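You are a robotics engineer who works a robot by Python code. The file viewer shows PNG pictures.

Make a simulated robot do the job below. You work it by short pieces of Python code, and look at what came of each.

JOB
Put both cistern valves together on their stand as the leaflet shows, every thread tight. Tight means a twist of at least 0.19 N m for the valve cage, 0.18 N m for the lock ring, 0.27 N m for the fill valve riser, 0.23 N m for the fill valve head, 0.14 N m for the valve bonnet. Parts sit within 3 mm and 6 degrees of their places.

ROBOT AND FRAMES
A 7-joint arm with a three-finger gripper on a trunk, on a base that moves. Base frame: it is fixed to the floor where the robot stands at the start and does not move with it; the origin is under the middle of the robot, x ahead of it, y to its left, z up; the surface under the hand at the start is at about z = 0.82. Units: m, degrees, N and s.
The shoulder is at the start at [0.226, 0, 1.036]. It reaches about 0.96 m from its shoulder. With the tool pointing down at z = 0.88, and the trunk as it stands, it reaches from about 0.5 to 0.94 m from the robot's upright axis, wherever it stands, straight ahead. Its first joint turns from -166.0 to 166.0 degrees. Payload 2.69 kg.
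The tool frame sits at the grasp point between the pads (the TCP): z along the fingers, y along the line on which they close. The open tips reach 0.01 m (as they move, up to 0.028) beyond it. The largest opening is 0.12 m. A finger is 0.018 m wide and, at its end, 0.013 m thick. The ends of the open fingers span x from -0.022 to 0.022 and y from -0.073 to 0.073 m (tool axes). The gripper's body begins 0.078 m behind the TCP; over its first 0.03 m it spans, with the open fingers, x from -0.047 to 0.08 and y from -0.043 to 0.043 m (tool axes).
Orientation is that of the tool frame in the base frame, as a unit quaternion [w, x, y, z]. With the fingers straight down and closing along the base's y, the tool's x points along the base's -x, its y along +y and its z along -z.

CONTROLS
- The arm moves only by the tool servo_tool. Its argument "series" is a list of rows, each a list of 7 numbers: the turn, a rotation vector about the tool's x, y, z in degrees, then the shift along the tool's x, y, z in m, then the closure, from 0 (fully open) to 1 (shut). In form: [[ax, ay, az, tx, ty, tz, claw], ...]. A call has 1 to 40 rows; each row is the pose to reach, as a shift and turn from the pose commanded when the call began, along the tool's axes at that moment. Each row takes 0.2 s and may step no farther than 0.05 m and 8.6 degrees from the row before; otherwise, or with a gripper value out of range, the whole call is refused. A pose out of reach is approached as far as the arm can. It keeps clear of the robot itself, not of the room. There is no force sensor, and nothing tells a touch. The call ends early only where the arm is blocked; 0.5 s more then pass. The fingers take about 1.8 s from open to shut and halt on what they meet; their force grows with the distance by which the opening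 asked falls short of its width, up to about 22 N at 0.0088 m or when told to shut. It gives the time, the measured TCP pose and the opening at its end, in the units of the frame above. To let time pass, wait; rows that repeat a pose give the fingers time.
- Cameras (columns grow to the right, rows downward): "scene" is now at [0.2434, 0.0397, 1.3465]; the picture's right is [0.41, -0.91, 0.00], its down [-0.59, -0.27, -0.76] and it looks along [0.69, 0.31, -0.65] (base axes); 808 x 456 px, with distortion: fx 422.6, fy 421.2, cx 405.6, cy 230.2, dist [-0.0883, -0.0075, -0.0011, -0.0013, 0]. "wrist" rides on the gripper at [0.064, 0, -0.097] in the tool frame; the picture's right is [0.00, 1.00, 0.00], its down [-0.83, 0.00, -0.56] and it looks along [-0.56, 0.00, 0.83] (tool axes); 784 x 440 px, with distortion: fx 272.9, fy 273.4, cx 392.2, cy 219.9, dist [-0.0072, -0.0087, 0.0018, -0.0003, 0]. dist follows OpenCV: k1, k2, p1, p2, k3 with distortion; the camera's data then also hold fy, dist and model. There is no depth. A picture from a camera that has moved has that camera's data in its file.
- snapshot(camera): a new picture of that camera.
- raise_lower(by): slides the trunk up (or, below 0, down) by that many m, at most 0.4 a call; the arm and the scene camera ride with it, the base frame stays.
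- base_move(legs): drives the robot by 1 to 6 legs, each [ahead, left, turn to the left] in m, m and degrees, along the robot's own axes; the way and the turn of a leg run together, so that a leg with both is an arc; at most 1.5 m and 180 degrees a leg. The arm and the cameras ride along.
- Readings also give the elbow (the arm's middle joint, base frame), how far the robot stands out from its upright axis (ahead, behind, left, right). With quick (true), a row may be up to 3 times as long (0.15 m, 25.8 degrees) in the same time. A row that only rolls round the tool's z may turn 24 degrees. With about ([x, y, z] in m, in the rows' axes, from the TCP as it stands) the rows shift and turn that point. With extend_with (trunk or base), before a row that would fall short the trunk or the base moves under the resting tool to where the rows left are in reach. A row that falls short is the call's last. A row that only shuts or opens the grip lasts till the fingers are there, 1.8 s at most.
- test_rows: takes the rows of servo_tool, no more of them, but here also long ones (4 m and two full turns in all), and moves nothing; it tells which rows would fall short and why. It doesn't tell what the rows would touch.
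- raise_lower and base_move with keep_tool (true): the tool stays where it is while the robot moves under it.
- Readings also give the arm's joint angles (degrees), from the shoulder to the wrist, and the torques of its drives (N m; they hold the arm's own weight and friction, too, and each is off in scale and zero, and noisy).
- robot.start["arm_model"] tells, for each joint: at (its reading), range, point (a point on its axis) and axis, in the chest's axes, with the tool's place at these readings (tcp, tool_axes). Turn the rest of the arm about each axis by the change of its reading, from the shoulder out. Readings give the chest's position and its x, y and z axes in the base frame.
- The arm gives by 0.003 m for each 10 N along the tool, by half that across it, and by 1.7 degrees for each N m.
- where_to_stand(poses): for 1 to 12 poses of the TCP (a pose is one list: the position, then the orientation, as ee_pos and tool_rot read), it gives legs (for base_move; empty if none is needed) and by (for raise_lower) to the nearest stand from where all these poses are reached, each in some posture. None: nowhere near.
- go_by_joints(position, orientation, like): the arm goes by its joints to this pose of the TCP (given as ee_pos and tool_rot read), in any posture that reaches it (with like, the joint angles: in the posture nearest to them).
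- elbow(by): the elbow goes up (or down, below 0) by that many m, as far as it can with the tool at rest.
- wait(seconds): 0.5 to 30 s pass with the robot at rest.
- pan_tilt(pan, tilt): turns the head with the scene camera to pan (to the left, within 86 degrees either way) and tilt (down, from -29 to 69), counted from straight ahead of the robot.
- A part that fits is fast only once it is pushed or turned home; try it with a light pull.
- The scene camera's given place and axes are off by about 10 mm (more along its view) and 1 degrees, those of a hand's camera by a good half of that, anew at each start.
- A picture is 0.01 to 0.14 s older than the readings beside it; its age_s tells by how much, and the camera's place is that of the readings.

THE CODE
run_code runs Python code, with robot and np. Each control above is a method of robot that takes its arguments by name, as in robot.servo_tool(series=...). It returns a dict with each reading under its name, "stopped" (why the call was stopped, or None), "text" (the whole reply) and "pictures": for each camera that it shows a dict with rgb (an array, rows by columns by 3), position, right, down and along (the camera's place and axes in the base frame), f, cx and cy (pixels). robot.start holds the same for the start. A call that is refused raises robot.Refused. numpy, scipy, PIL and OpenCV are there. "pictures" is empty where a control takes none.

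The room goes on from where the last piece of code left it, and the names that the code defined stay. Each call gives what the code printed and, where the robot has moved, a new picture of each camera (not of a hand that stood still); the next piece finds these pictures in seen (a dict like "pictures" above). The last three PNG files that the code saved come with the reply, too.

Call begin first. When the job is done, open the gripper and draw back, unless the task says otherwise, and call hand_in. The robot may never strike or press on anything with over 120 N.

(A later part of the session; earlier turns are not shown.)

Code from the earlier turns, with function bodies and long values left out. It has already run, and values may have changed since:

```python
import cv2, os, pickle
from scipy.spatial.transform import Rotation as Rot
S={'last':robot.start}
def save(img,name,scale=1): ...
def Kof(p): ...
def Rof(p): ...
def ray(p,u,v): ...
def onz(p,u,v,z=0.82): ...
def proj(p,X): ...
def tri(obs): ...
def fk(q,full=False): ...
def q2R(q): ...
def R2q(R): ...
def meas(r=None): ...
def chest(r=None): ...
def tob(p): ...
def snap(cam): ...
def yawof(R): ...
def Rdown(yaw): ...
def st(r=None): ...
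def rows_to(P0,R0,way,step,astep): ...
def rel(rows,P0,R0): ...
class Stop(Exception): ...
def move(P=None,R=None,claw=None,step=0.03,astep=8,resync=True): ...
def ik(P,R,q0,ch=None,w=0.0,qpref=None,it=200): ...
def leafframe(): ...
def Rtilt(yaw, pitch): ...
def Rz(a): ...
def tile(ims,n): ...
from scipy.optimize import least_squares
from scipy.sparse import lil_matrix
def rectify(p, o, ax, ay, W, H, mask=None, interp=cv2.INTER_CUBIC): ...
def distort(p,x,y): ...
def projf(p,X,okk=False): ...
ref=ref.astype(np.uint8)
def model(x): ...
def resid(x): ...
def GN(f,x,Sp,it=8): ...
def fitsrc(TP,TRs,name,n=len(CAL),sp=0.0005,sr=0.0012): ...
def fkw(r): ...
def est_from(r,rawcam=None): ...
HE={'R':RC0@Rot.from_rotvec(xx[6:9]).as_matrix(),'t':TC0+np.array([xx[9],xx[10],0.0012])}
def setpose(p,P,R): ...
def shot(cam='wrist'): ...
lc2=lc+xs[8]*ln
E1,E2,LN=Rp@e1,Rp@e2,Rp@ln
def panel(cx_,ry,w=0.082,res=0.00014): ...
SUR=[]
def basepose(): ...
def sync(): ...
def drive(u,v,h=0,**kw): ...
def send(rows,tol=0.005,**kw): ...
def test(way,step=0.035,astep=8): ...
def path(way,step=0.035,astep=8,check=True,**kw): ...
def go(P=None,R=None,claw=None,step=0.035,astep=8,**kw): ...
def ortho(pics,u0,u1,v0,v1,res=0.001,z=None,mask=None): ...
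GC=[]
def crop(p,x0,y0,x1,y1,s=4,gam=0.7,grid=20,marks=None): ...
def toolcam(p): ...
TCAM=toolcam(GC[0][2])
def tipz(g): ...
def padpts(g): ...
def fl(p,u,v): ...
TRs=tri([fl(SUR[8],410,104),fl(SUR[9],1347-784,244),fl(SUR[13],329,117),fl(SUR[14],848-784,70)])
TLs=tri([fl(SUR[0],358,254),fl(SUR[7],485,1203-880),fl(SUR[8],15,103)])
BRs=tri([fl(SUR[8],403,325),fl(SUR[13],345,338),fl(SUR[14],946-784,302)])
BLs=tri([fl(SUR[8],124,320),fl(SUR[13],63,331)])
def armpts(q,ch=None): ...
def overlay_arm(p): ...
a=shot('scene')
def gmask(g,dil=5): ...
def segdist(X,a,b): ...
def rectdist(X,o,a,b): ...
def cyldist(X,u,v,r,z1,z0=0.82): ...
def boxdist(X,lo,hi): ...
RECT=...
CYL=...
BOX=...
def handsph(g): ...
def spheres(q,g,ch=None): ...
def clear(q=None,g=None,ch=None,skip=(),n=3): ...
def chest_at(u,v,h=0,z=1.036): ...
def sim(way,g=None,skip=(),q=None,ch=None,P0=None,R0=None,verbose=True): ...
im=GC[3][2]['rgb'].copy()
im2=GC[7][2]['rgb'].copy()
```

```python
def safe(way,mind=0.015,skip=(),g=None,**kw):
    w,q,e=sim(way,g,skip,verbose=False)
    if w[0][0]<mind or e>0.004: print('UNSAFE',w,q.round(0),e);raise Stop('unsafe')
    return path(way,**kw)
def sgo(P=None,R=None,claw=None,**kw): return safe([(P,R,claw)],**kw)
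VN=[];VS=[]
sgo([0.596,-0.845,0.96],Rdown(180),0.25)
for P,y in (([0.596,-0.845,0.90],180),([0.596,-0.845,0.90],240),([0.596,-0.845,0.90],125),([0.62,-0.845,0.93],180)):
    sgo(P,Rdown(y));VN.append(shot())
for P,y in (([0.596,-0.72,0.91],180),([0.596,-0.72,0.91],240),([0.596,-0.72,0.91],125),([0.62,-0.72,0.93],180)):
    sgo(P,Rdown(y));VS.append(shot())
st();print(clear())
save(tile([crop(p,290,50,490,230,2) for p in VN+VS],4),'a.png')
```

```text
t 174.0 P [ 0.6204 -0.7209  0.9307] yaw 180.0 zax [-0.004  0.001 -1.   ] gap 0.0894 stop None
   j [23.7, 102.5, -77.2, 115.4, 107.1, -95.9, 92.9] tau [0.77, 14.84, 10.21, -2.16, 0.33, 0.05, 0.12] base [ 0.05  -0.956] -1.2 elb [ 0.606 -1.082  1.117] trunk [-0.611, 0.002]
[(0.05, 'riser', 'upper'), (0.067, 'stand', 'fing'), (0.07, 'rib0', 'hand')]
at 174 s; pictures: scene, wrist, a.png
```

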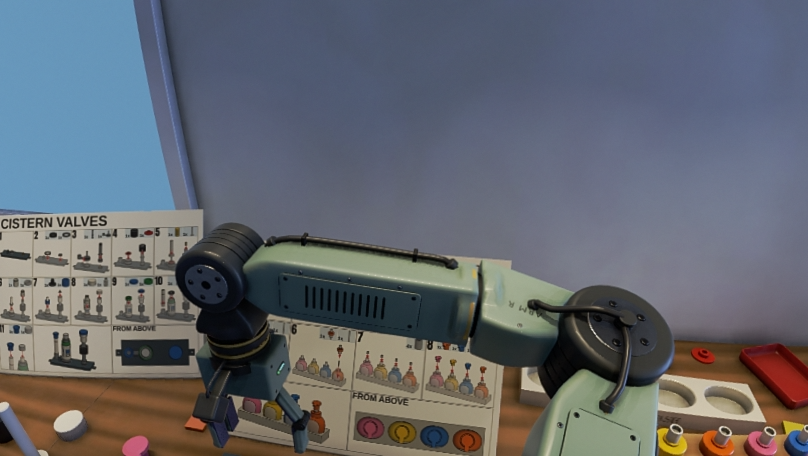

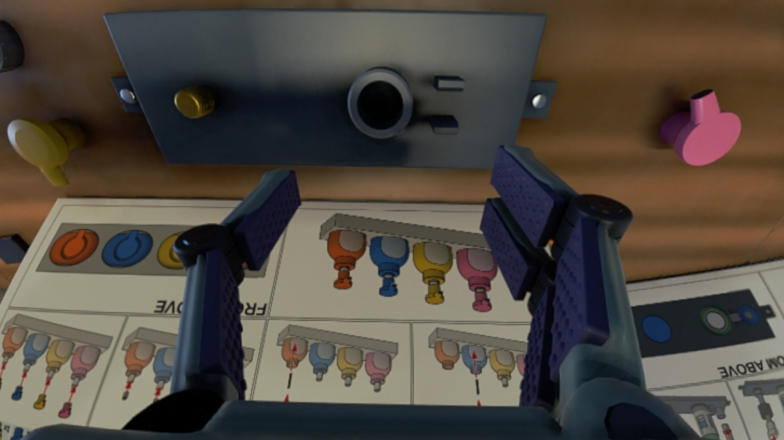

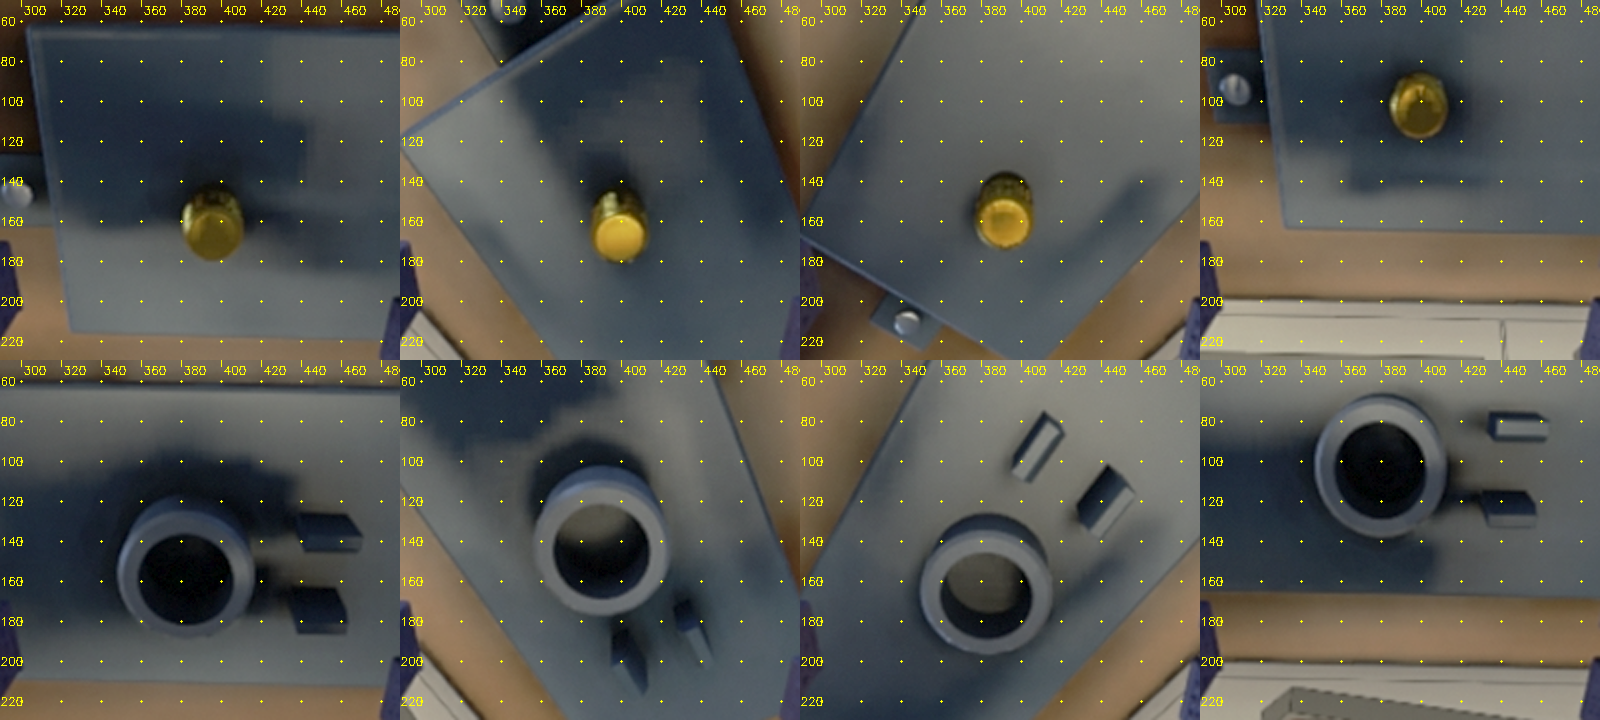

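```python
def featpts(p,c,f,tilt=(0,0),n=72):
    k=f[0];cam=p['position']
    if k=='sil':
        _,z0,r,z1=f[:4];zs=np.linspace(z0,z1,20);out=[]
        d=cam[:2]-c;D=np.linalg.norm(d)
        if D<=r*1.05: return np.zeros((0,3)),np.zeros((0,3))
        a0=np.arctan2(d[1],d[0]);b=np.arccos(r/D)
        a=np.r_[np.full(20,a0+b),np.full(20,a0-b)];z=np.r_[zs,zs];T=np.tile([0,0,1.],(40,1))
    else:
        z,r=f[1],f[2];d=cam[:2]-c;a0=np.arctan2(d[1],d[0])
        b=np.arccos(min(0.9,r/max(np.linalg.norm(d),1e-6)))
        if k=='top': a=a0+np.linspace(0,2*np.pi,n,endpoint=False)
        elif k=='near': a=a0+np.linspace(-b,b,n//2)*0.95
        elif k=='far': a=a0+np.pi+np.linspace(-1,1,n//2)*(np.pi-b)*0.95
        z=np.full(len(a),z);T=np.stack([-np.sin(a),np.cos(a),0*a],1)
    X=np.stack([c[0]+r*np.cos(a),c[1]+r*np.sin(a),z],1)
    if tilt[0] or tilt[1]:
        z_=S['ztilt'];X=(X-[c[0],c[1],z_])@Rot.from_rotvec([-tilt[1],tilt[0],0]).as_matrix().T+[c[0],c[1],z_]
    return X,T
def fit(pics,c,feats,ws=(6,4,2.5,2,2),tilt=False,mask=True,quiet=False,prior=None,thr=3.0):
    # feats: [kind,z,r,(z1),'flags'] flags: 'z','r' are free
    feats=[list(f) for f in feats];idx=[(i,j) for i,f in enumerate(feats) for j,ch in((1,'z'),(2,'r')) if isinstance(f[-1],str) and ch in f[-1]]
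    x=np.array([c[0],c[1]]+([0,0] if tilt else [])+[feats[i][j] for i,j in idx],float);o=4 if tilt else 2;x0=x.copy()
    def un(x):
        F=[list(f) for f in feats]
        for k,(i,j) in enumerate(idx):F[i][j]=x[o+k]
        return x[:2],F,(x[2:4] if tilt else (0,0))
    ims=[cv2.GaussianBlur((255*(p['rgb']/255.)**0.7).astype(np.float32),(0,0),0.6) for p in pics]
    ms=[gmask(p['gap']) if (mask and p['cam']=='wrist') else np.full(p['rgb'].shape[:2],255,np.uint8) for p in pics]
    ms=[m&p['mask'] if 'mask' in p else m for m,p in zip(ms,pics)]
    for w in ws:
        cc,F,tl=un(x);obs=[]
        for p,im,m in zip(pics,ims,ms):
            for fi,f in enumerate(F):
                X,T=featpts(p,cc,f,tl)
                if not len(X): continue
                uv=projf(p,X);t=projf(p,X+1e-4*T)-uv;t/=np.linalg.norm(t,axis=1)[:,None]+1e-12;nn=np.stack([t[:,1],-t[:,0]],1)
                s=np.arange(-w-.5,w+.51,.25);Q=(uv[:,None]+s[None,:,None]*nn[:,None]).astype(np.float32)
                pr=sum(cv2.remap(im,(Q[...,0]+k*t[:,None,0]).astype(np.float32),(Q[...,1]+k*t[:,None,1]).astype(np.float32),cv2.INTER_CUBIC) for k in(-1,0,1))/3
                g=np.linalg.norm(pr[:,4:]-pr[:,:-4],axis=2);s2=s[2:-2];gw=g*np.exp(-(s2/(1.6*w))**2)
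                k=gw.argmax(1);ar=np.arange(len(k));ok=(k>0)&(k<len(s2)-1);k=np.clip(k,1,len(s2)-2)
                a,b,c_=g[ar,k-1],g[ar,k],g[ar,k+1];off=s2[k]+.25*np.clip(.5*(a-c_)/np.minimum(a-2*b+c_,-1e-6),-1,1)
                E=uv+off[:,None]*nn;ii=np.round(E).astype(int);inb=(ii[:,0]>2)&(ii[:,0]<m.shape[1]-3)&(ii[:,1]>2)&(ii[:,1]<m.shape[0]-3)
                ok&=inb&(b>thr);ok[inb]&=m[ii[inb,1],ii[inb,0]]>0
                obs.append((p,fi,ok,E,nn,np.minimum(1,b/20)**.5))
        def res(x):
            cc,F,tl=un(x)
            r=[(((projf(p,featpts(p,cc,F[fi],tl)[0])-E)*nn).sum(1)*wt)[ok] for p,fi,ok,E,nn,wt in obs]
            return np.concatenate(r+[(x-x0)/np.r_[[.02,.02],[.2,.2] if tilt else [],[.01]*len(idx)]*.3]+([prior(x)] if prior else []))
        sol=least_squares(res,x,loss='cauchy',f_scale=max(.4,w/6),x_scale=1e-3,diff_step=None);x=sol.x
    cc,F,tl=un(x)
    if not quiet: print('c',cc.round(4),'tilt',np.degrees(tl).round(1) if tilt else '',[(f[0],round(f[1],4),round(f[2],4)) for f in F],'med px %.2f n %d'%(np.median(np.abs(sol.fun)),len(sol.fun)))
    return dict(c=cc.copy(),F=F,tilt=tl,pics=pics)
COL=[(0,255,0),(255,0,255),(0,255,255),(255,128,0),(255,255,255),(255,0,0)]
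def view(ft,pics=None,half=60,s=3,n=4,name='a.png',gam=0.7):
    ims=[]
    for p in pics or ft['pics']:
        pts=[projf(p,featpts(p,ft['c'],f,ft['tilt'],36)[0]) for f in ft['F']];al=np.vstack(pts);m=(al.max(0)+al.min(0))/2
        m=np.clip(np.round(m),[0,0],[784,440])
        ims.append(crop(p,m[0]-half,m[1]-half,m[0]+half,m[1]+half,s,gam,marks=[(a,COL[i%6]) for i,a in enumerate(pts)]))
    im=tile(ims,min(n,len(ims)))
    if name: save(im,name)
    return im
print(tri([(VN[0],396,167),(VN[1],400,167),(VN[2],392,161),(VN[3],399,106)]))
print(tri([(VS[0],382,158),(VS[1],391,145),(VS[2],382,167),(VS[3],380,104)]))
X=tri([(VS[0],382,158),(VS[1],391,145),(VS[2],382,167),(VS[3],380,104)])[0]
fs=fit(VS,X[:2],[('top',X[2],.019,'zr'),('top',X[2],.0135,'zr'),('near',X[2]-.016,.019,'z')]);view(fs,name='a.png')
X=tri([(VN[0],396,167),(VN[1],400,167),(VN[2],392,161),(VN[3],399,106)])[0]
fn=fit(VN,X[:2],[('far',X[2],.007,'zr'),('near',X[2]-.018,.008,'z')]);view(fn,half=30,s=6,name='b.png')
```

```text
(array([ 0.5941, -0.8444,  0.8556]), [array([ 1.4, -0.5]), array([-2.4,  1.3]), array([-0.5,  0.4]), array([-0.5, -2.1])])
(array([ 0.5945, -0.7294,  0.8522]), [array([ 0.9, -0. ]), array([ 0.7, -0.7]), array([-0.2,  0.1]), array([-0.5,  1. ])])
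c [ 0.5951 -0.7293] tilt  [('top', np.float64(0.8525), np.float64(0.0197)), ('top', np.float64(0.854), np.float64(0.0137)), ('near', np.float64(0.8321), 0.019)] med px 0.35 n 718
c [ 0.5941 -0.844 ] tilt  [('far', np.float64(0.8541), np.float64(0.0074)), ('near', np.float64(0.8368), 0.008)] med px 0.47 n 257
at 174 s; pictures: a.png, b.png
```

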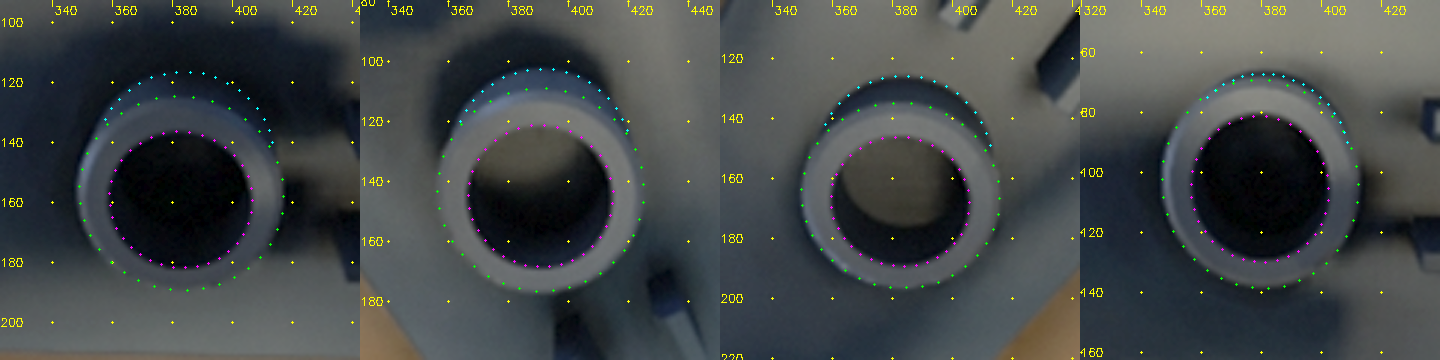

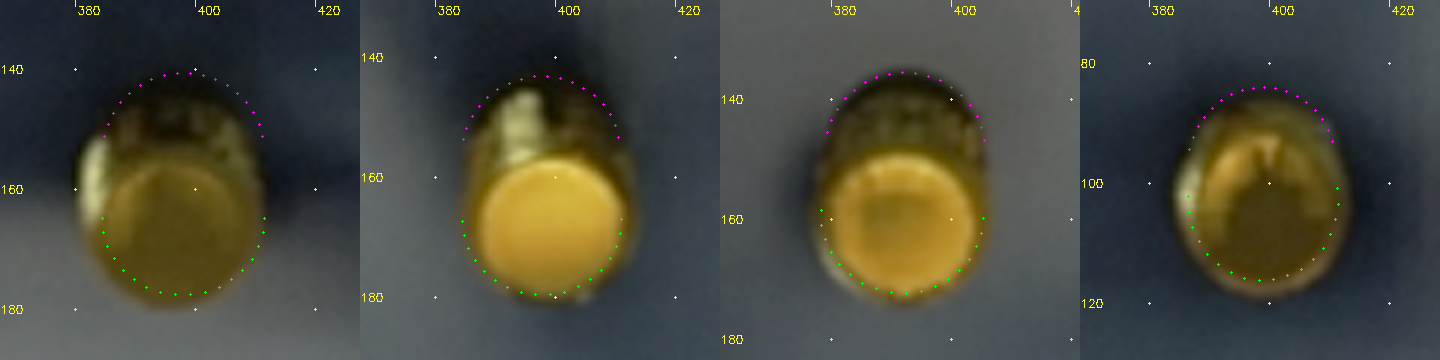

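```python
VL=[]
for P,y,pt in (([0.62,-0.70,1.0],180,0),([0.62,-0.72,1.0],140,0),([0.66,-0.72,1.07],180,15),([0.64,-0.8,1.1],215,0),([0.68,-0.86,1.05],180,25),([0.62,-0.88,1.06],150,0),([0.63,-0.85,0.97],180,20),([0.61,-0.8,0.98],225,0),([0.61,-0.8,0.98],90,0),([0.63,-0.78,0.98],30,0),([0.6,-0.8,1.02],180,0)):
    sgo(P,Rtilt(y,pt),0.1);VL.append(shot())
st()
def normim(g): 
    g=g.astype(np.float32);return np.clip(150*g/np.maximum(cv2.GaussianBlur(g,(0,0),12),10),0,255)
def planeview(p,LM):
    im,m,uv=rectify(p,LM['o'],LM['e1']*LM['res'],LM['e2']*LM['res'],LM['W'],LM['H'],gmask(p['gap'])&p.get('mask',255))
    return normim(cv2.cvtColor(im,cv2.COLOR_RGB2GRAY)),cv2.erode(m,np.ones((17,17),np.uint8),borderValue=0)>0
LM=dict(res=0.0005,W=820,H=580);LM['e1']=np.array([0,-1.,0]);LM['e2']=-np.array([0.152,0,0.261])/np.hypot(.152,.261);LM['o']=np.array([0.829,-0.603,1.085])+0.005*LM['e2']
LVW=VN+VS+VL
pv_=[planeview(p,LM) for p in LVW]
ref=(sum(w*m for w,m in pv_)/np.maximum(1,sum(m*1.0 for w,m in pv_))).astype(np.uint8);save(ref,'a.png',1.4)
```

```text
UNSAFE [(-0.01, 'soap', 'fing'), (0.018, 'rib1', 'fing'), (0.11, 'stand', 'fing')] [ 50. 124. -95. 107. 144. -71. 172.] 0.18855766755906617
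Traceback (most recent call last):
  File "code29", line 4, in <module>
    sgo(P,Rtilt(y,pt),0.1);VL.append(shot())
    ~~~^^^^^^^^^^^^^^^^^^^
  File "code27", line 6, in sgo
    def sgo(P=None,R=None,claw=None,**kw): return safe([(P,R,claw)],**kw)
                                                  ~~~~^^^^^^^^^^^^^^^^^^^
  File "code27", line 4, in safe
    if w[0][0]<mind or e>0.004: print('UNSAFE',w,q.round(0),e);raise Stop('unsafe')
                                                               ^^^^^^^^^^^^^^^^^^^^
Stop: unsafe
at 190 s; pictures: scene, wrist
```

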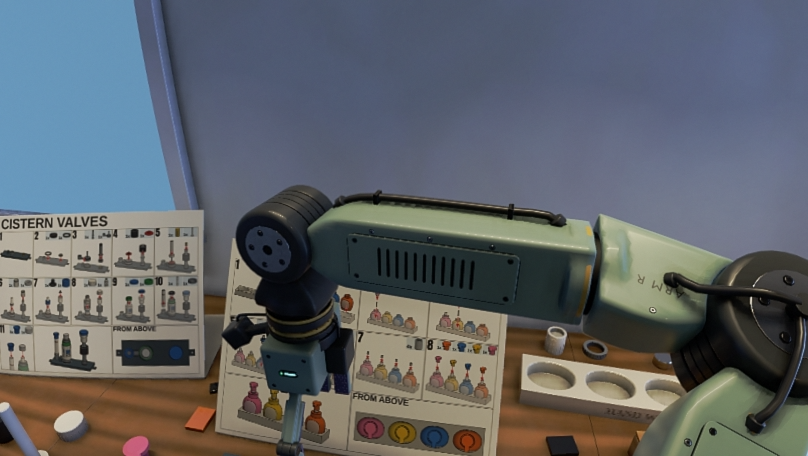

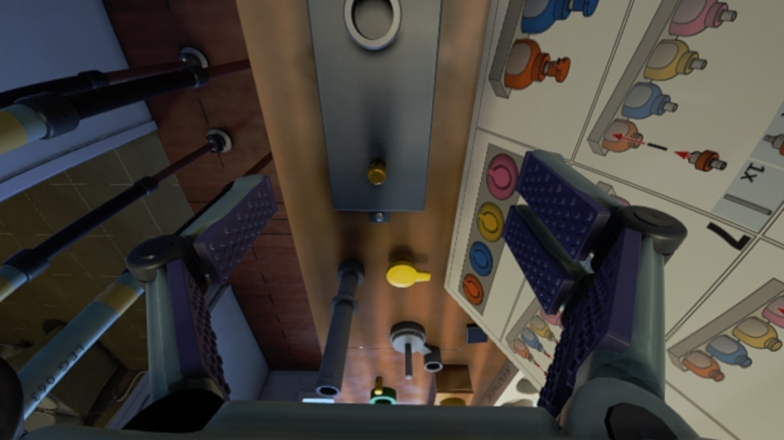

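```python
sgo([0.6,-0.8,1.02],Rdown(180));VL.append(shot())
sgo([0.61,-0.8,1.0],Rdown(290));VL.append(shot())
sgo([0.6,-0.8,1.02],Rdown(180));VL.append(shot())
def normim(g): 
    g=g.astype(np.float32);return np.clip(150*g/np.maximum(cv2.GaussianBlur(g,(0,0),12),10),0,255)
def planeview(p,LM):
    im,m,uv=rectify(p,LM['o'],LM['e1']*LM['res'],LM['e2']*LM['res'],LM['W'],LM['H'],gmask(p['gap'])&p.get('mask',255))
    return normim(cv2.cvtColor(im,cv2.COLOR_RGB2GRAY)),cv2.erode(m,np.ones((17,17),np.uint8),borderValue=0)>0
LM=dict(res=0.0005,W=820,H=580);LM['e1']=np.array([0,-1.,0]);LM['e2']=-np.array([0.152,0,0.261])/np.hypot(.152,.261);LM['o']=np.array([0.829,-0.603,1.085])+0.005*LM['e2']
LVW=VN+VS+VL
pv_=[planeview(p,LM) for p in LVW]
ref=(sum(w*m for w,m in pv_)/np.maximum(1,sum(m*1.0 for w,m in pv_))).astype(np.uint8);save(ref,'a.png',1.4)
```

```text
at 199 s; pictures: scene, wrist, a.png
```

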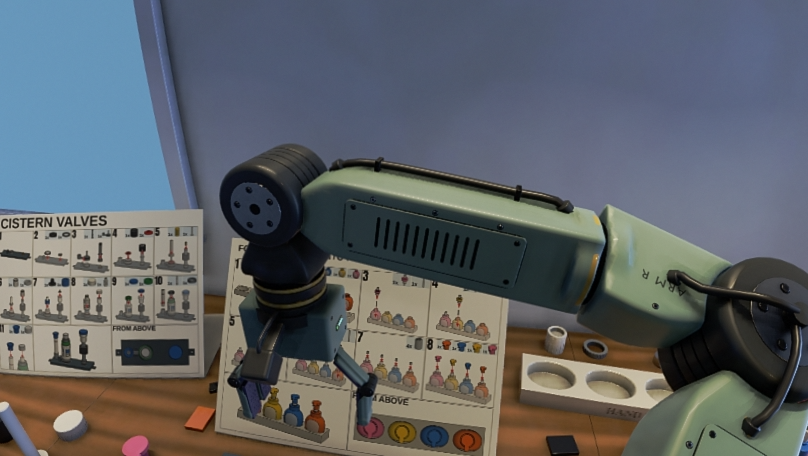

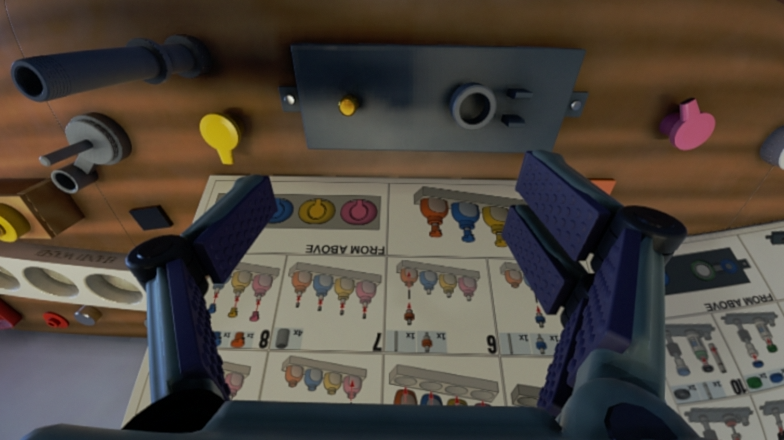

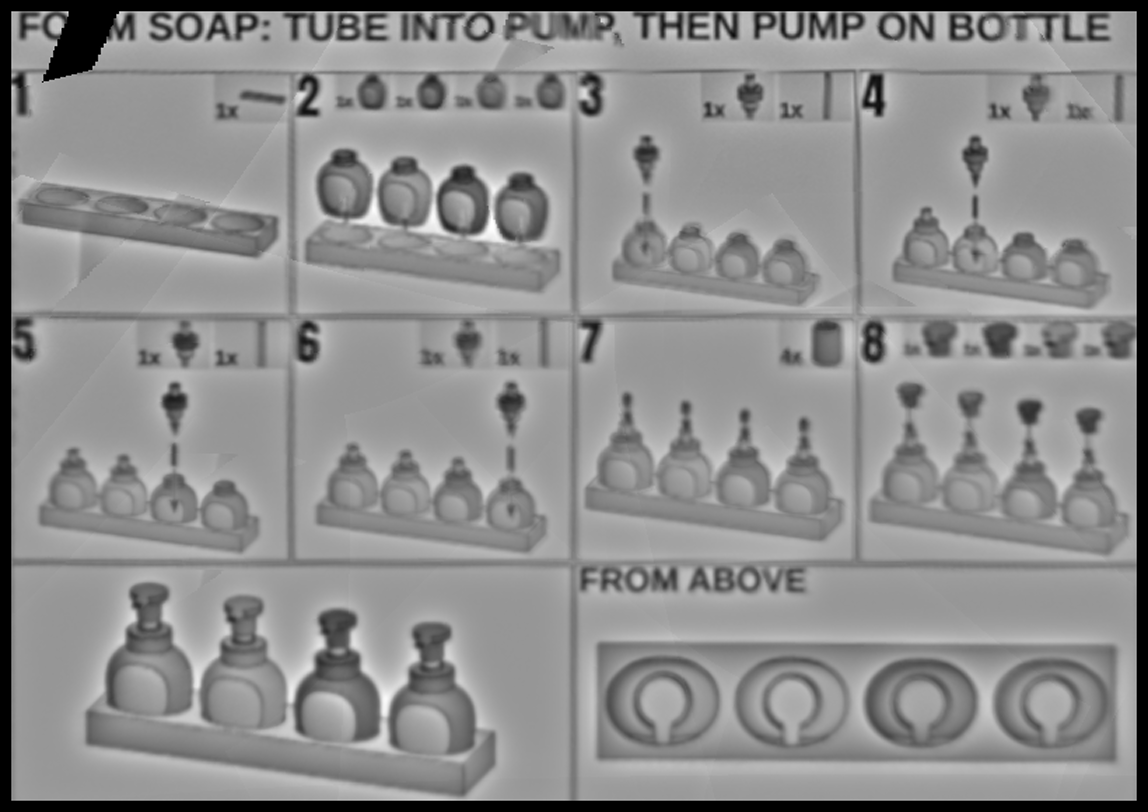

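```python
def lm3(LM,xy): return LM['o']+xy[:,:1]*LM['e1']*LM['res']+xy[:,1:]*LM['e2']*LM['res']
def track(p,LM,maxd=7):
    w,m=planeview(p,LM);w=np.where(m|(w>0),w,150).astype(np.uint8)
    q,s_,er=cv2.calcOpticalFlowPyrLK(LM['ref'],w,LM['pts'],None,winSize=(19,19),maxLevel=1)
    q=q[:,0];ok=(s_[:,0]>0)&(np.linalg.norm(q-LM['pts'][:,0],axis=1)<maxd)
    for j in np.where(ok)[0]:
        x,y=int(q[j,0]),int(q[j,1])
        if not(0<=x<LM['W'] and 0<=y<LM['H'] and m[y,x]): ok[j]=False;continue
        a=cv2.getRectSubPix(LM['ref'],(19,19),tuple(map(float,LM['pts'][j,0]))).astype(float);b=cv2.getRectSubPix(w,(19,19),tuple(map(float,q[j]))).astype(float)
        if b.std()<1 or np.corrcoef(a.ravel(),b.ravel())[0,1]<0.9: ok[j]=False
    j=np.where(ok)[0];return j,(projf(p,lm3(LM,q[j])) if len(j) else np.zeros((0,2)))
def mkref():
    pv_=[planeview(p,LM) for p in LVW];cnt=sum(m*1. for w,m in pv_)
    ref=sum(w*m for w,m in pv_)/np.maximum(1,cnt);ref[cnt==0]=150;LM['ref']=ref.astype(np.uint8)
    LM['pts']=cv2.goodFeaturesToTrack(LM['ref'],320,0.02,13,mask=cv2.erode((cnt>2).astype(np.uint8),np.ones((11,11),np.uint8)),blockSize=9)
for p in LVW: p['eP0'],p['eR0']=p['eP'].copy(),p['eR'].copy()
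def lmBA(fithe):
    O=[(i,j,*uv) for i,p in enumerate(LVW) for j,uv in zip(*track(p,LM))];O=np.array(O);oi,oj=O[:,0].astype(int),O[:,1].astype(int)
    nv=len(LVW);npt=len(LM['pts']);P0=np.array([p['eP0'] for p in LVW]);R0=np.array([p['eR0'] for p in LVW]);c=lm3(LM,np.array([[410,290.]]))[0];n_=np.cross(LM['e1'],LM['e2'])
    def mod(x):
        dp=x[9:9+6*nv].reshape(nv,6);R=Rot.from_rotvec(dp[:,:3]).as_matrix()@R0;P=P0+dp[:,3:]
        hR=HE['R']@Rot.from_rotvec(x[:3]).as_matrix();ht=HE['t']+x[3:6]
        Rp=Rot.from_rotvec(x[6]*LM['e1']+x[7]*LM['e2']).as_matrix();L=dict(LM);L['o']=c+Rp@(LM['o']-c)+x[8]*n_;L['e1']=Rp@LM['e1'];L['e2']=Rp@LM['e2']
        return P,R,hR,ht,L,lm3(L,LM['pts'][:,0]+x[9+6*nv:].reshape(-1,2)/LM['res']),dp
    def f(x):
        P,R,hR,ht,L,X,dp=mod(x);Xc=np.einsum('ni,nij->nj',X[oj]-(P+R@ht)[oi],(R@hR)[oi])
        return np.r_[((distort(LVW[0],Xc[:,0]/Xc[:,2],Xc[:,1]/Xc[:,2])-O[:,2:])/0.2).ravel(),(dp/[.0009,.0009,.0009,.0004,.0004,.0004]).ravel(),x[:6]/np.array([.0005,.0005,.0008,.0003,.0002,.001])*(1 if fithe else 100)]
    N=9+6*nv+2*npt;Sp=lil_matrix((2*len(O)+6*nv+6,N),dtype=int)
    for n,(i,j) in enumerate(zip(oi,oj)): Sp[2*n:2*n+2,:9]=1;Sp[2*n:2*n+2,9+6*i:15+6*i]=1;Sp[2*n:2*n+2,9+6*nv+2*j:11+6*nv+2*j]=1
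    for k in range(6*nv):Sp[2*len(O)+k,9+k]=1
    for k in range(6):Sp[2*len(O)+6*nv+k,k]=1
    x,_=GN(f,np.zeros(N),Sp,6);P,R,hR,ht,L,X,dp=mod(x)
    print('obs',len(O),'rms',0.2*np.sqrt(np.mean(f(x)[:2*len(O)]**2)),'he',np.degrees(x[:3]),x[3:6]*1e3,'plane',x[6:9],'dp rms',np.degrees(dp[:,:3].std(0)),dp[:,3:].std(0)*1e3)
    HE['R'],HE['t']=hR,ht;LM.update(o=L['o'],e1=L['e1'],e2=L['e2'])
    for p,a,b in zip(LVW,P,R): setpose(p,a,b)
for k in range(3): mkref();lmBA(k==2)
mkref();TCAM=toolcam(LVW[0])
def localize(p,quiet=True):
    P0,R0=p.setdefault('eP0',p['eP'].copy()),p.setdefault('eR0',p['eR'].copy());p['nloc']=0
    for it in range(2):
        j,uv=track(p,LM)
        if len(j)<12: return p
        X=lm3(LM,LM['pts'][j,0])
        def f(x):
            q=dict(p);setpose(q,P0+x[3:],Rot.from_rotvec(x[:3]).as_matrix()@R0)
            return np.r_[((projf(q,X)-uv)/0.25).ravel(),x/[.0009,.0009,.0009,.0005,.0005,.0005]]
        s=least_squares(f,np.zeros(6),x_scale=1e-3,loss='soft_l1',f_scale=2);x=s.x
        setpose(p,P0+x[3:],Rot.from_rotvec(x[:3]).as_matrix()@R0)
    p['nloc']=len(j);p['sd']=np.sqrt(np.diag(np.linalg.inv(s.jac.T@s.jac)))
    if not quiet: print('loc n',len(j),'d mm',(x[3:]*1e3).round(2),'deg',np.degrees(x[:3]).round(2),'sd',(p['sd'][3:]*1e3).round(2),'rms',(0.25*s.fun[:-6].std()).round(2))
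    return p
for p in VN+VS: localize(p,False)
fs=fit(VS,fs['c'],[('top',.8525,.0197,'zr'),('top',.854,.0137,'zr')]);view(fs,name='a.png')
fn=fit(VN,fn['c'],[('far',.855,.007,'zr'),('near',.836,.008,'z')]);view(fn,half=30,s=6,name='b.png')
for p in LVW: print(((p['eP']-p['cP'])*1e3).round(1),np.degrees(Rot.from_matrix(p['eR']@p['cR'].T).as_rotvec()).round(2))
```

```text
obs 2351 rms 0.08346988609882994 he [0. 0. 0.] [0. 0. 0.] plane [ 0.0049  0.0028 -0.0017] dp rms [0.0423 0.0281 0.0276] [0.4029 0.4025 0.3071]
obs 2499 rms 0.07817701005182467 he [0. 0. 0.] [0. 0. 0.] plane [ 0.0001  0.0001 -0.    ] dp rms [0.0444 0.0287 0.0294] [0.4109 0.4183 0.3125]
obs 2498 rms 0.07719873422978035 he [0.0148 0.0252 0.0363] [0.0855 0.1691 0.1958] plane [-0.0002 -0.0001  0.0001] dp rms [0.0375 0.0223 0.0299] [0.3866 0.3791 0.3128]
loc n 28 d mm [-0.1   0.84 -0.19] deg [-0.02  0.01 -0.02] sd [0.11 0.09 0.12] rms 0.09
loc n 54 d mm [ 1.02 -0.18 -0.03] deg [0.01 0.   0.02] sd [0.07 0.06 0.1 ] rms 0.08
loc n 32 d mm [-0.17 -0.13  0.13] deg [-0.   -0.    0.01] sd [0.07 0.08 0.1 ] rms 0.13
loc n 56 d mm [-0.07 -0.25  0.26] deg [-0.07  0.02 -0.02] sd [0.09 0.07 0.1 ] rms 0.09
loc n 57 d mm [-0.29  0.12  0.09] deg [-0.04  0.   -0.06] sd [0.1  0.07 0.11] rms 0.07
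loc n 42 d mm [-0.53  0.13 -0.07] deg [0.02 0.   0.03] sd [0.06 0.09 0.1 ] rms 0.09
loc n 36 d mm [-0.44 -0.6   0.3 ] deg [ 0.08 -0.01  0.01] sd [0.08 0.07 0.11] rms 0.12
loc n 104 d mm [ 0.32 -0.33  0.29] deg [ 0.02 -0.   -0.01] sd [0.06 0.05 0.08] rms 0.08
c [ 0.5947 -0.7293] tilt  [('top', np.float64(0.8532), np.float64(0.0196)), ('top', np.float64(0.8545), np.float64(0.0137))] med px 0.15 n 574
c [ 0.5941 -0.8439] tilt  [('far', np.float64(0.8518), np.float64(0.0084)), ('near', np.float64(0.8363), 0.008)] med px 0.48 n 276
[-0.8 -0.8 -2.1] [-0.23  0.12  0.16]
[ 1.1 -1.5  0.1] [0.05 0.16 0.23]
[ 0.7 -1.9 -0.2] [ 0.17  0.21 -0.12]
[ 0.7 -2.4  0.5] [0.08 0.04 0.02]
[-0.6 -3.3 -3.1] [-0.12  0.1   0.08]
[ 1.4 -1.8 -0.2] [0.06 0.23 0.51]
[ 0.6 -1.5 -1. ] [-0.14  0.03 -0.01]
[ 0.5 -1.   0.4] [0.03 0.3  0.05]
[-1.4 -1.3 -0.1] [0.07 0.27 0.04]
[-0.8 -2.1 -0.5] [-0.    0.03 -0.02]
[ 1.  -2.   0.3] [0.01 0.23 0.24]
[ 0.7 -1.7 -1. ] [0.13 0.17 0.06]
[ 0.7 -2.1 -1.3] [ 0.04 -0.11  0.09]
[1.7 0.1 0.7] [-0.    0.19  0.08]
[ 0.7 -1.9 -1.3] [-0.07 -0.05  0.08]
[ 0.9 -3.   0.2] [0.02 0.06 0.15]
[-0.3 -0.7 -0.6] [-0.18  0.08 -0.25]
[ 1.2 -1.7 -0.9] [0.16 0.01 0.08]
[ 0.  -1.7 -0.4] [-0.1   0.01  0.12]
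[ 0.3 -0.6 -1.2] [-0.2  -0.06 -0.14]
at 199 s; pictures: a.png, b.png
```

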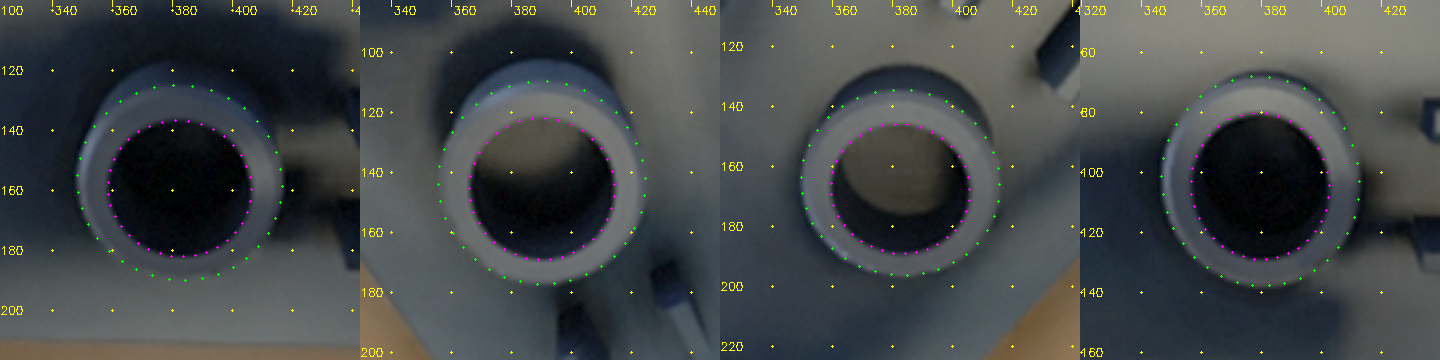

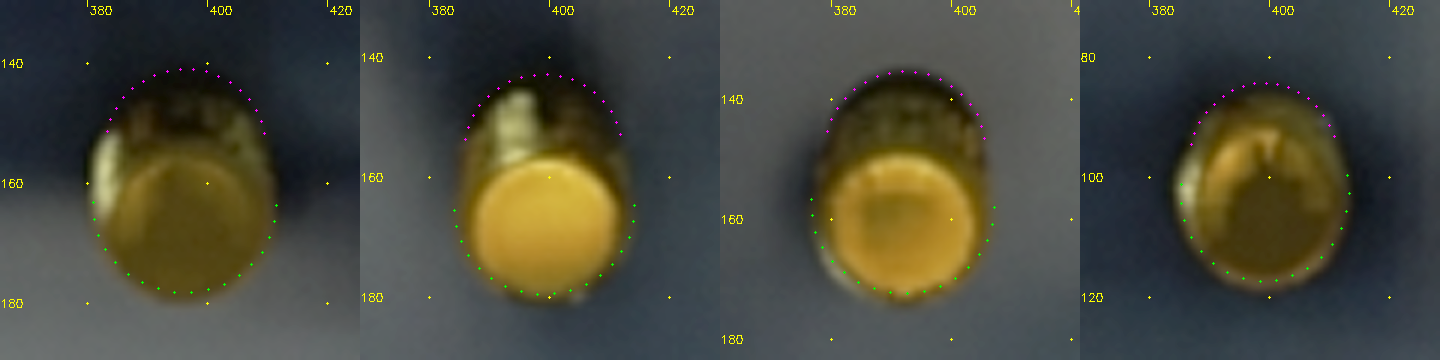

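```python
fn=fit(VN[1:3]+VN[:1],fn['c'],[('top',.8555,.0064,'zr')],ws=(2,1.5,1.5))
SP=np.array([0.5947,-0.7293]);NP=np.array([0.5942,-0.8440])
def travel(u,v,h=0,z=1.13,R=None):
    # lift, bring the hand to a carrying place in front, drive
    bu,bv,bh=basepose()
    if S['P'][2]<z-0.005: safe([([S['P'][0],S['P'][1],z],None,None)],mind=-1)
    Pc=np.array([bu,bv,0])+Rz(bh)@[0.58,0.1,z]
    safe([(Pc,R,None)]);drive(u,v,h)
travel(0.1,0.17)
sgo([0.82,0.272,1.0],Rdown(180),0.45);a=shot();st()
sgo([0.82,0.272,0.91],Rdown(180),0.45);b=shot();st()
```

```text
c [ 0.594  -0.8441] tilt  [('top', np.float64(0.8561), np.float64(0.0066))] med px 0.24 n 218
t 210.5 P [0.7018 0.2682 1.1299] yaw 178.2 zax [ 0.001 -0.003 -1.   ] gap 0.1083 stop None
   j [45.3, 115.7, -55.9, 104.6, 126.1, -112.5, 73.5] tau [0.5, 12.6, 8.65, -3.63, 0.4, 0.12, 0.05] base [0.116 0.198] -3.1 elb [ 0.573 -0.031  1.209] trunk [-0.611, 0.002]
t 212.0 P [0.8181 0.2725 0.9995] yaw 179.9 zax [-0.002 -0.006 -1.   ] gap 0.0661 stop None
   j [38.2, 105.1, -73.3, 98.1, 107.8, -104.0, 61.7] tau [0.88, 17.2, 10.83, -1.61, 0.29, 0.13, 0.13] base [0.116 0.198] -3.1 elb [ 0.624 -0.015  1.137] trunk [-0.611, 0.002]
t 213.1 P [0.8181 0.272  0.9089] yaw 179.9 zax [-0.    -0.006 -1.   ] gap 0.0661 stop None
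   j [39.6, 97.9, -80.2, 104.3, 99.9, -97.6, 63.4] tau [1.07, 17.59, 11.23, -0.71, 0.44, 0.07, 0.05] base [0.116 0.198] -3.1 elb [ 0.627 -0.029  1.093] trunk [-0.611, 0.002]
at 213 s; pictures: scene, wrist
```

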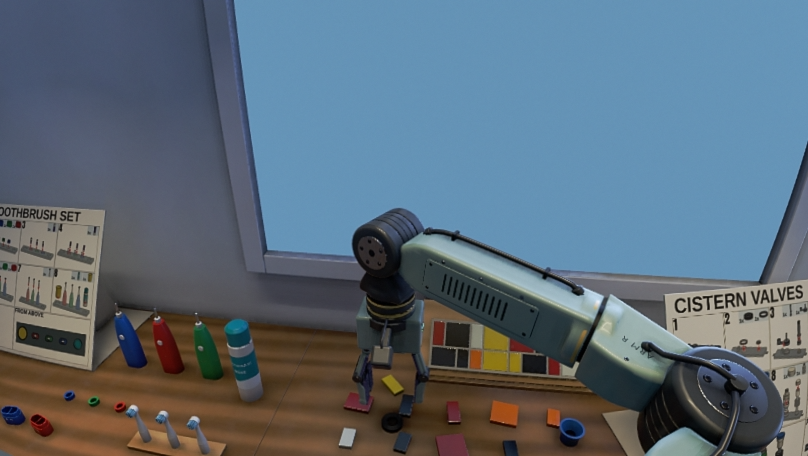

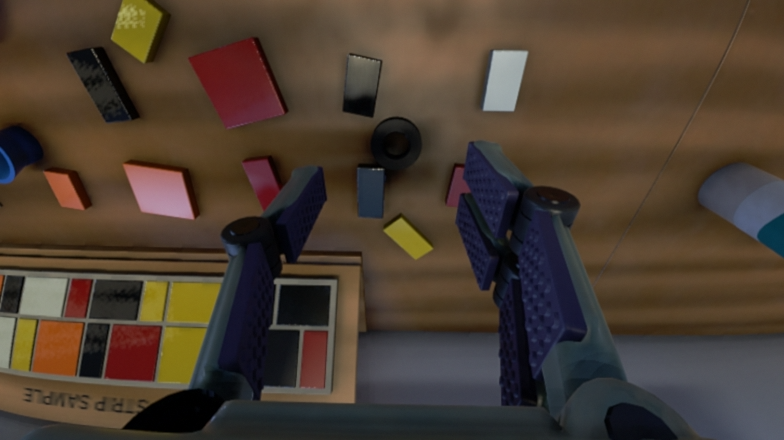

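```python
V=[b]
for P,y in (([0.82,0.272,0.885],245),([0.82,0.272,0.885],115),([0.815,0.272,0.885],180)):
    sgo(P,Rdown(y),0.35);V.append(shot())
c=onz(b,396,145,0.831);print(c)
fw=fit(V,c[:2],[('far',.831,.017,'zr'),('top',.831,.009,'zr'),('near',.825,.017,'z')]);view(fw,half=45,s=4,gam=0.5)
def topview(p,c,z,half=0.06,res=0.0002):
    n=int(2*half/res);im=rectify(p,np.array([c[0]+half,c[1]+half,z]),np.array([0,-res,0]),np.array([-res,0,0]),n,n)
    im=(255*(im/255.)**0.7).astype(np.uint8)
    for k in range(-int(half*100),int(half*100)+1):
        for l in range(-int(half*100),int(half*100)+1): cv2.circle(im,(int(n/2+k*.01/res),int(n/2+l*.01/res)),1 if (k or l) else 3,(255,255,0),-1)
    return im
save(topview(b,fw['c'],0.83),'b.png')
```

```text
[0.8175 0.2732 0.831 ]
c [0.8185 0.273 ] tilt  [('far', np.float64(0.8293), np.float64(0.0167)), ('top', np.float64(0.8245), np.float64(0.0079)), ('near', np.float64(0.8231), 0.017)] med px 0.44 n 564
at 221 s; pictures: scene, wrist, a.png, b.png
```

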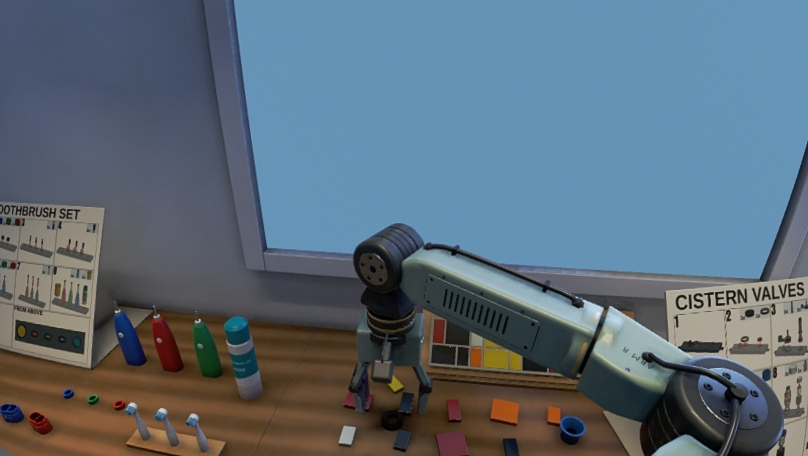

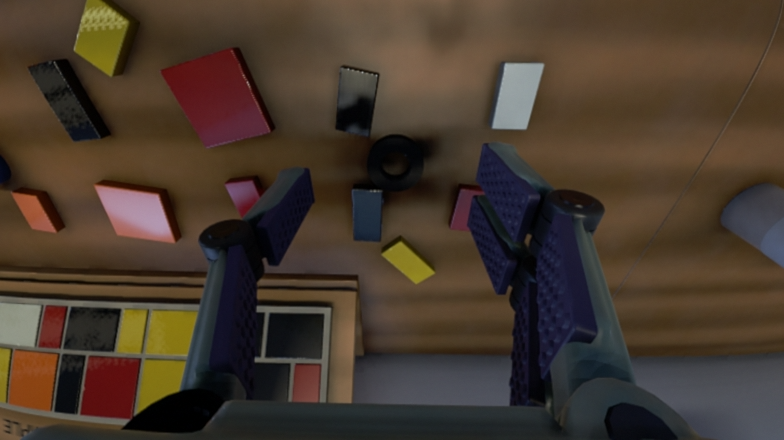

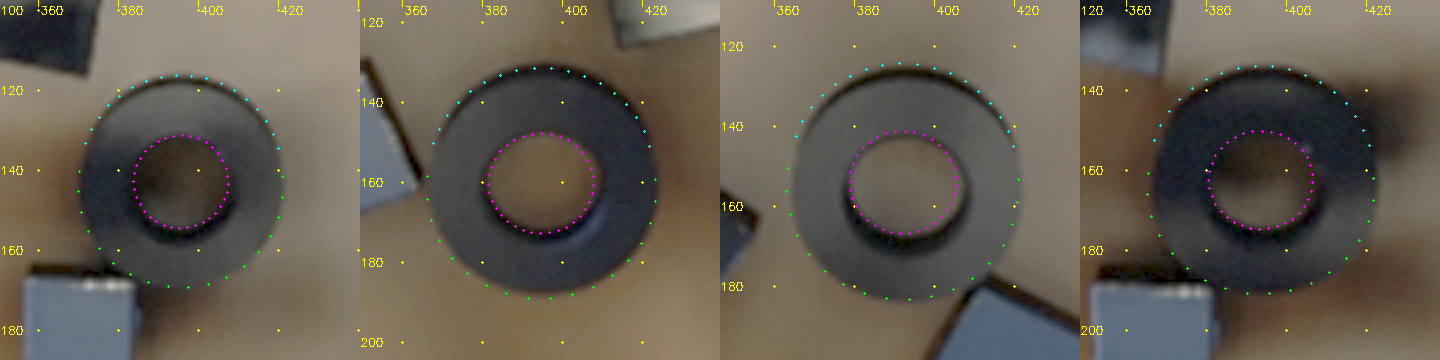

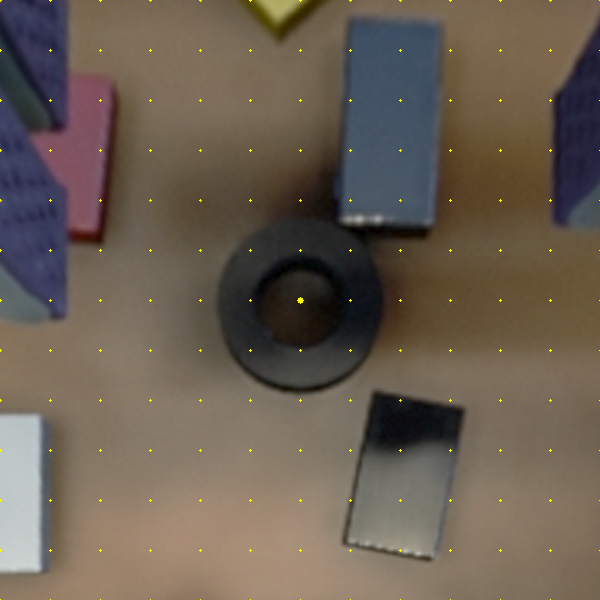

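```python
def cl(g): return float(np.clip(1-g/0.12,0,1))
TSD=np.array([.3,.3,.2,.2,.07,.05,.04])
def jac(r):
    P,R,pts,axs=armpts(r['joint angles'],chest(r));return np.vstack([np.cross(axs,P-pts).T,axs.T])
def force(r,r0):
    # force the surroundings put on the tool, from the change of the drive torques
    J=jac(r)[:3];d=np.array(r['joint torques'])-r0['joint torques']
    return -np.linalg.lstsq(J.T/TSD[:,None],d/TSD,rcond=None)[0]
def pose(loc=False):
    p=shot()
    if loc: localize(p)
    return p
def nudge(d=None,dR=None,claw=None,n=1,tol=0.02):
    P0,R0=S['P'],S['R'];d=np.zeros(3) if d is None else np.array(d,float);c=S['claw'] if claw is None else claw
    rv=np.zeros(3) if dR is None else Rot.from_matrix(dR).as_rotvec()
    return send([(P0+d*(i+1)/n,Rot.from_rotvec(rv*(i+1)/n).as_matrix()@R0,c) for i in range(n)],tol=tol)
def align(P,R=None,loc=False,tol=0.0003,it=3,axes=(1,1,1),gain=1.0,verbose=True):
    for k in range(it+1):
        p=pose(loc);e=(np.array(P)-p['eP'])*axes;dR=np.eye(3) if R is None else R@p['eR'].T;ae=np.degrees(Rot.from_matrix(dR).magnitude())
        if verbose: print('  align err',(e*1e3).round(2),'%.2f'%ae,'nloc',p.get('nloc'))
        if (np.abs(e).max()<tol and ae<0.25) or k==it: return p
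        nudge(e*gain,dR if ae>0.15 else None)
def probe(dz,n,loc=False,fmax=6,r0=None):
    r0=r0 or S['last'];out=[]
    for i in range(n):
        r=nudge([0,0,-dz]);p=pose(loc);F=force(r,r0);out.append(p)
        print('cmd z %.4f'%S['P'][2],'est',p['eP'].round(4),'d',((p['eP']-S['P'])*1e3).round(1),'F',F.round(1),'gap',r['finger_gap'])
        if F[2]>fmax: break
    return out
c=fw['c']
sgo([c[0],c[1],0.868],Rdown(180),cl(0.043));align([c[0],c[1],0.864],Rdown(180),tol=0.0005)
nudge([0,0,-0.004]);o=probe(0.001,12,fmax=3.5)
```

```text
align err [-0.07 -0.97 -2.66] 0.09 nloc None
  align err [ 0.58  0.61 -1.21] 0.08 nloc None
  align err [-0.26 -1.48 -0.08] 0.14 nloc None
  align err [1.2  0.19 0.69] 0.10 nloc None
cmd z 0.8590 est [0.8175 0.2716 0.8582] d [-1.3  0.4 -0.9] F [-0.1  0.   1.4] gap 0.0425
cmd z 0.8580 est [0.8175 0.2716 0.8579] d [-1.2  0.4 -0.2] F [0.3 0.3 0.2] gap 0.0425
cmd z 0.8570 est [0.8175 0.2716 0.8579] d [-1.2  0.4  0.9] F [ 0.4  0.1 -0.1] gap 0.0425
cmd z 0.8560 est [0.8179 0.2708 0.8562] d [-0.9 -0.4  0.1] F [0.2 0.1 0.1] gap 0.0425
cmd z 0.8550 est [0.8178 0.2721 0.8548] d [-0.9  0.9 -0.2] F [0.2 0.2 0.8] gap 0.0425
cmd z 0.8540 est [0.8183 0.2719 0.853 ] d [-0.5  0.8 -1.1] F [0.2 0.1 0.5] gap 0.0425
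cmd z 0.8530 est [0.8172 0.2721 0.8516] d [-1.5  0.9 -1.4] F [ 0.3 -0.1  0.7] gap 0.0425
cmd z 0.8520 est [0.8173 0.2721 0.8516] d [-1.5  0.9 -0.4] F [0.4 0.3 0.3] gap 0.0425
cmd z 0.8510 est [0.8176 0.2722 0.8505] d [-1.1  1.  -0.6] F [0.4 0.1 0.9] gap 0.0425
cmd z 0.8500 est [0.8178 0.2723 0.8505] d [-1.   1.1  0.4] F [0.3 0.1 0.9] gap 0.0425
cmd z 0.8490 est [0.8178 0.2709 0.8478] d [-0.9 -0.3 -1.3] F [ 0.2 -0.   1. ] gap 0.0425
cmd z 0.8480 est [0.8174 0.2712 0.8483] d [-1.3 -0.   0.3] F [ 0.5  0.2 -0.2] gap 0.0425
at 230 s; pictures: scene, wrist
```

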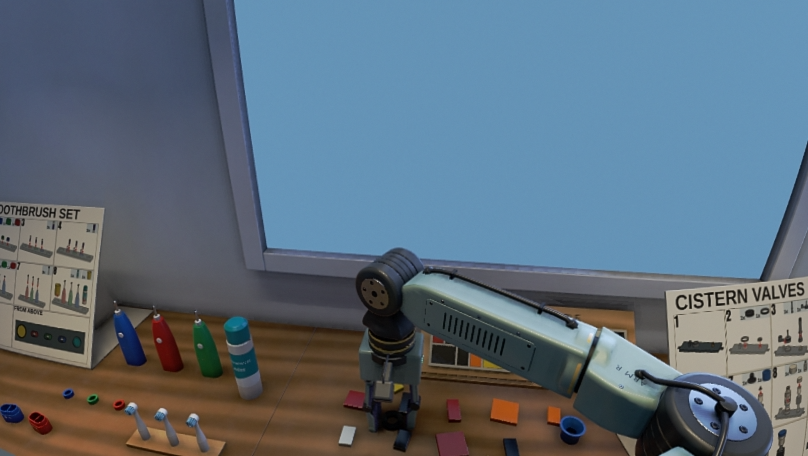

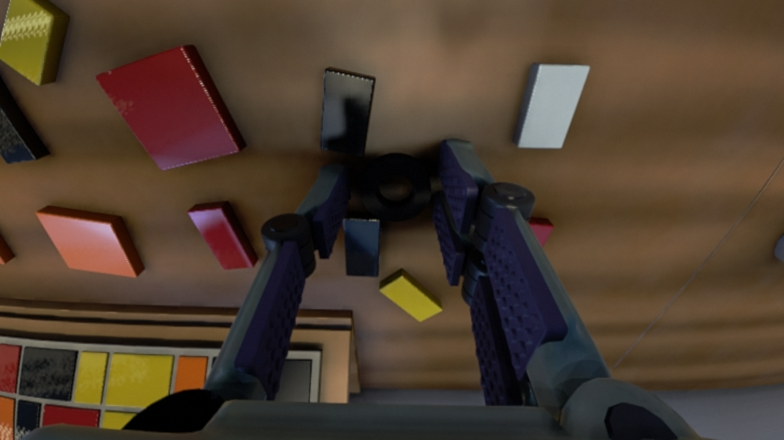

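```python
o=probe(0.001,6,fmax=3.0)
save(crop(o[-1],300,120,500,270,5,0.5),'a.png')
```

```text
cmd z 0.8470 est [0.8171 0.2709 0.8477] d [-1.7 -0.3  0.7] F [-0.2 -0.   3.6] gap 0.043
at 230 s; pictures: scene, wrist, a.png
```

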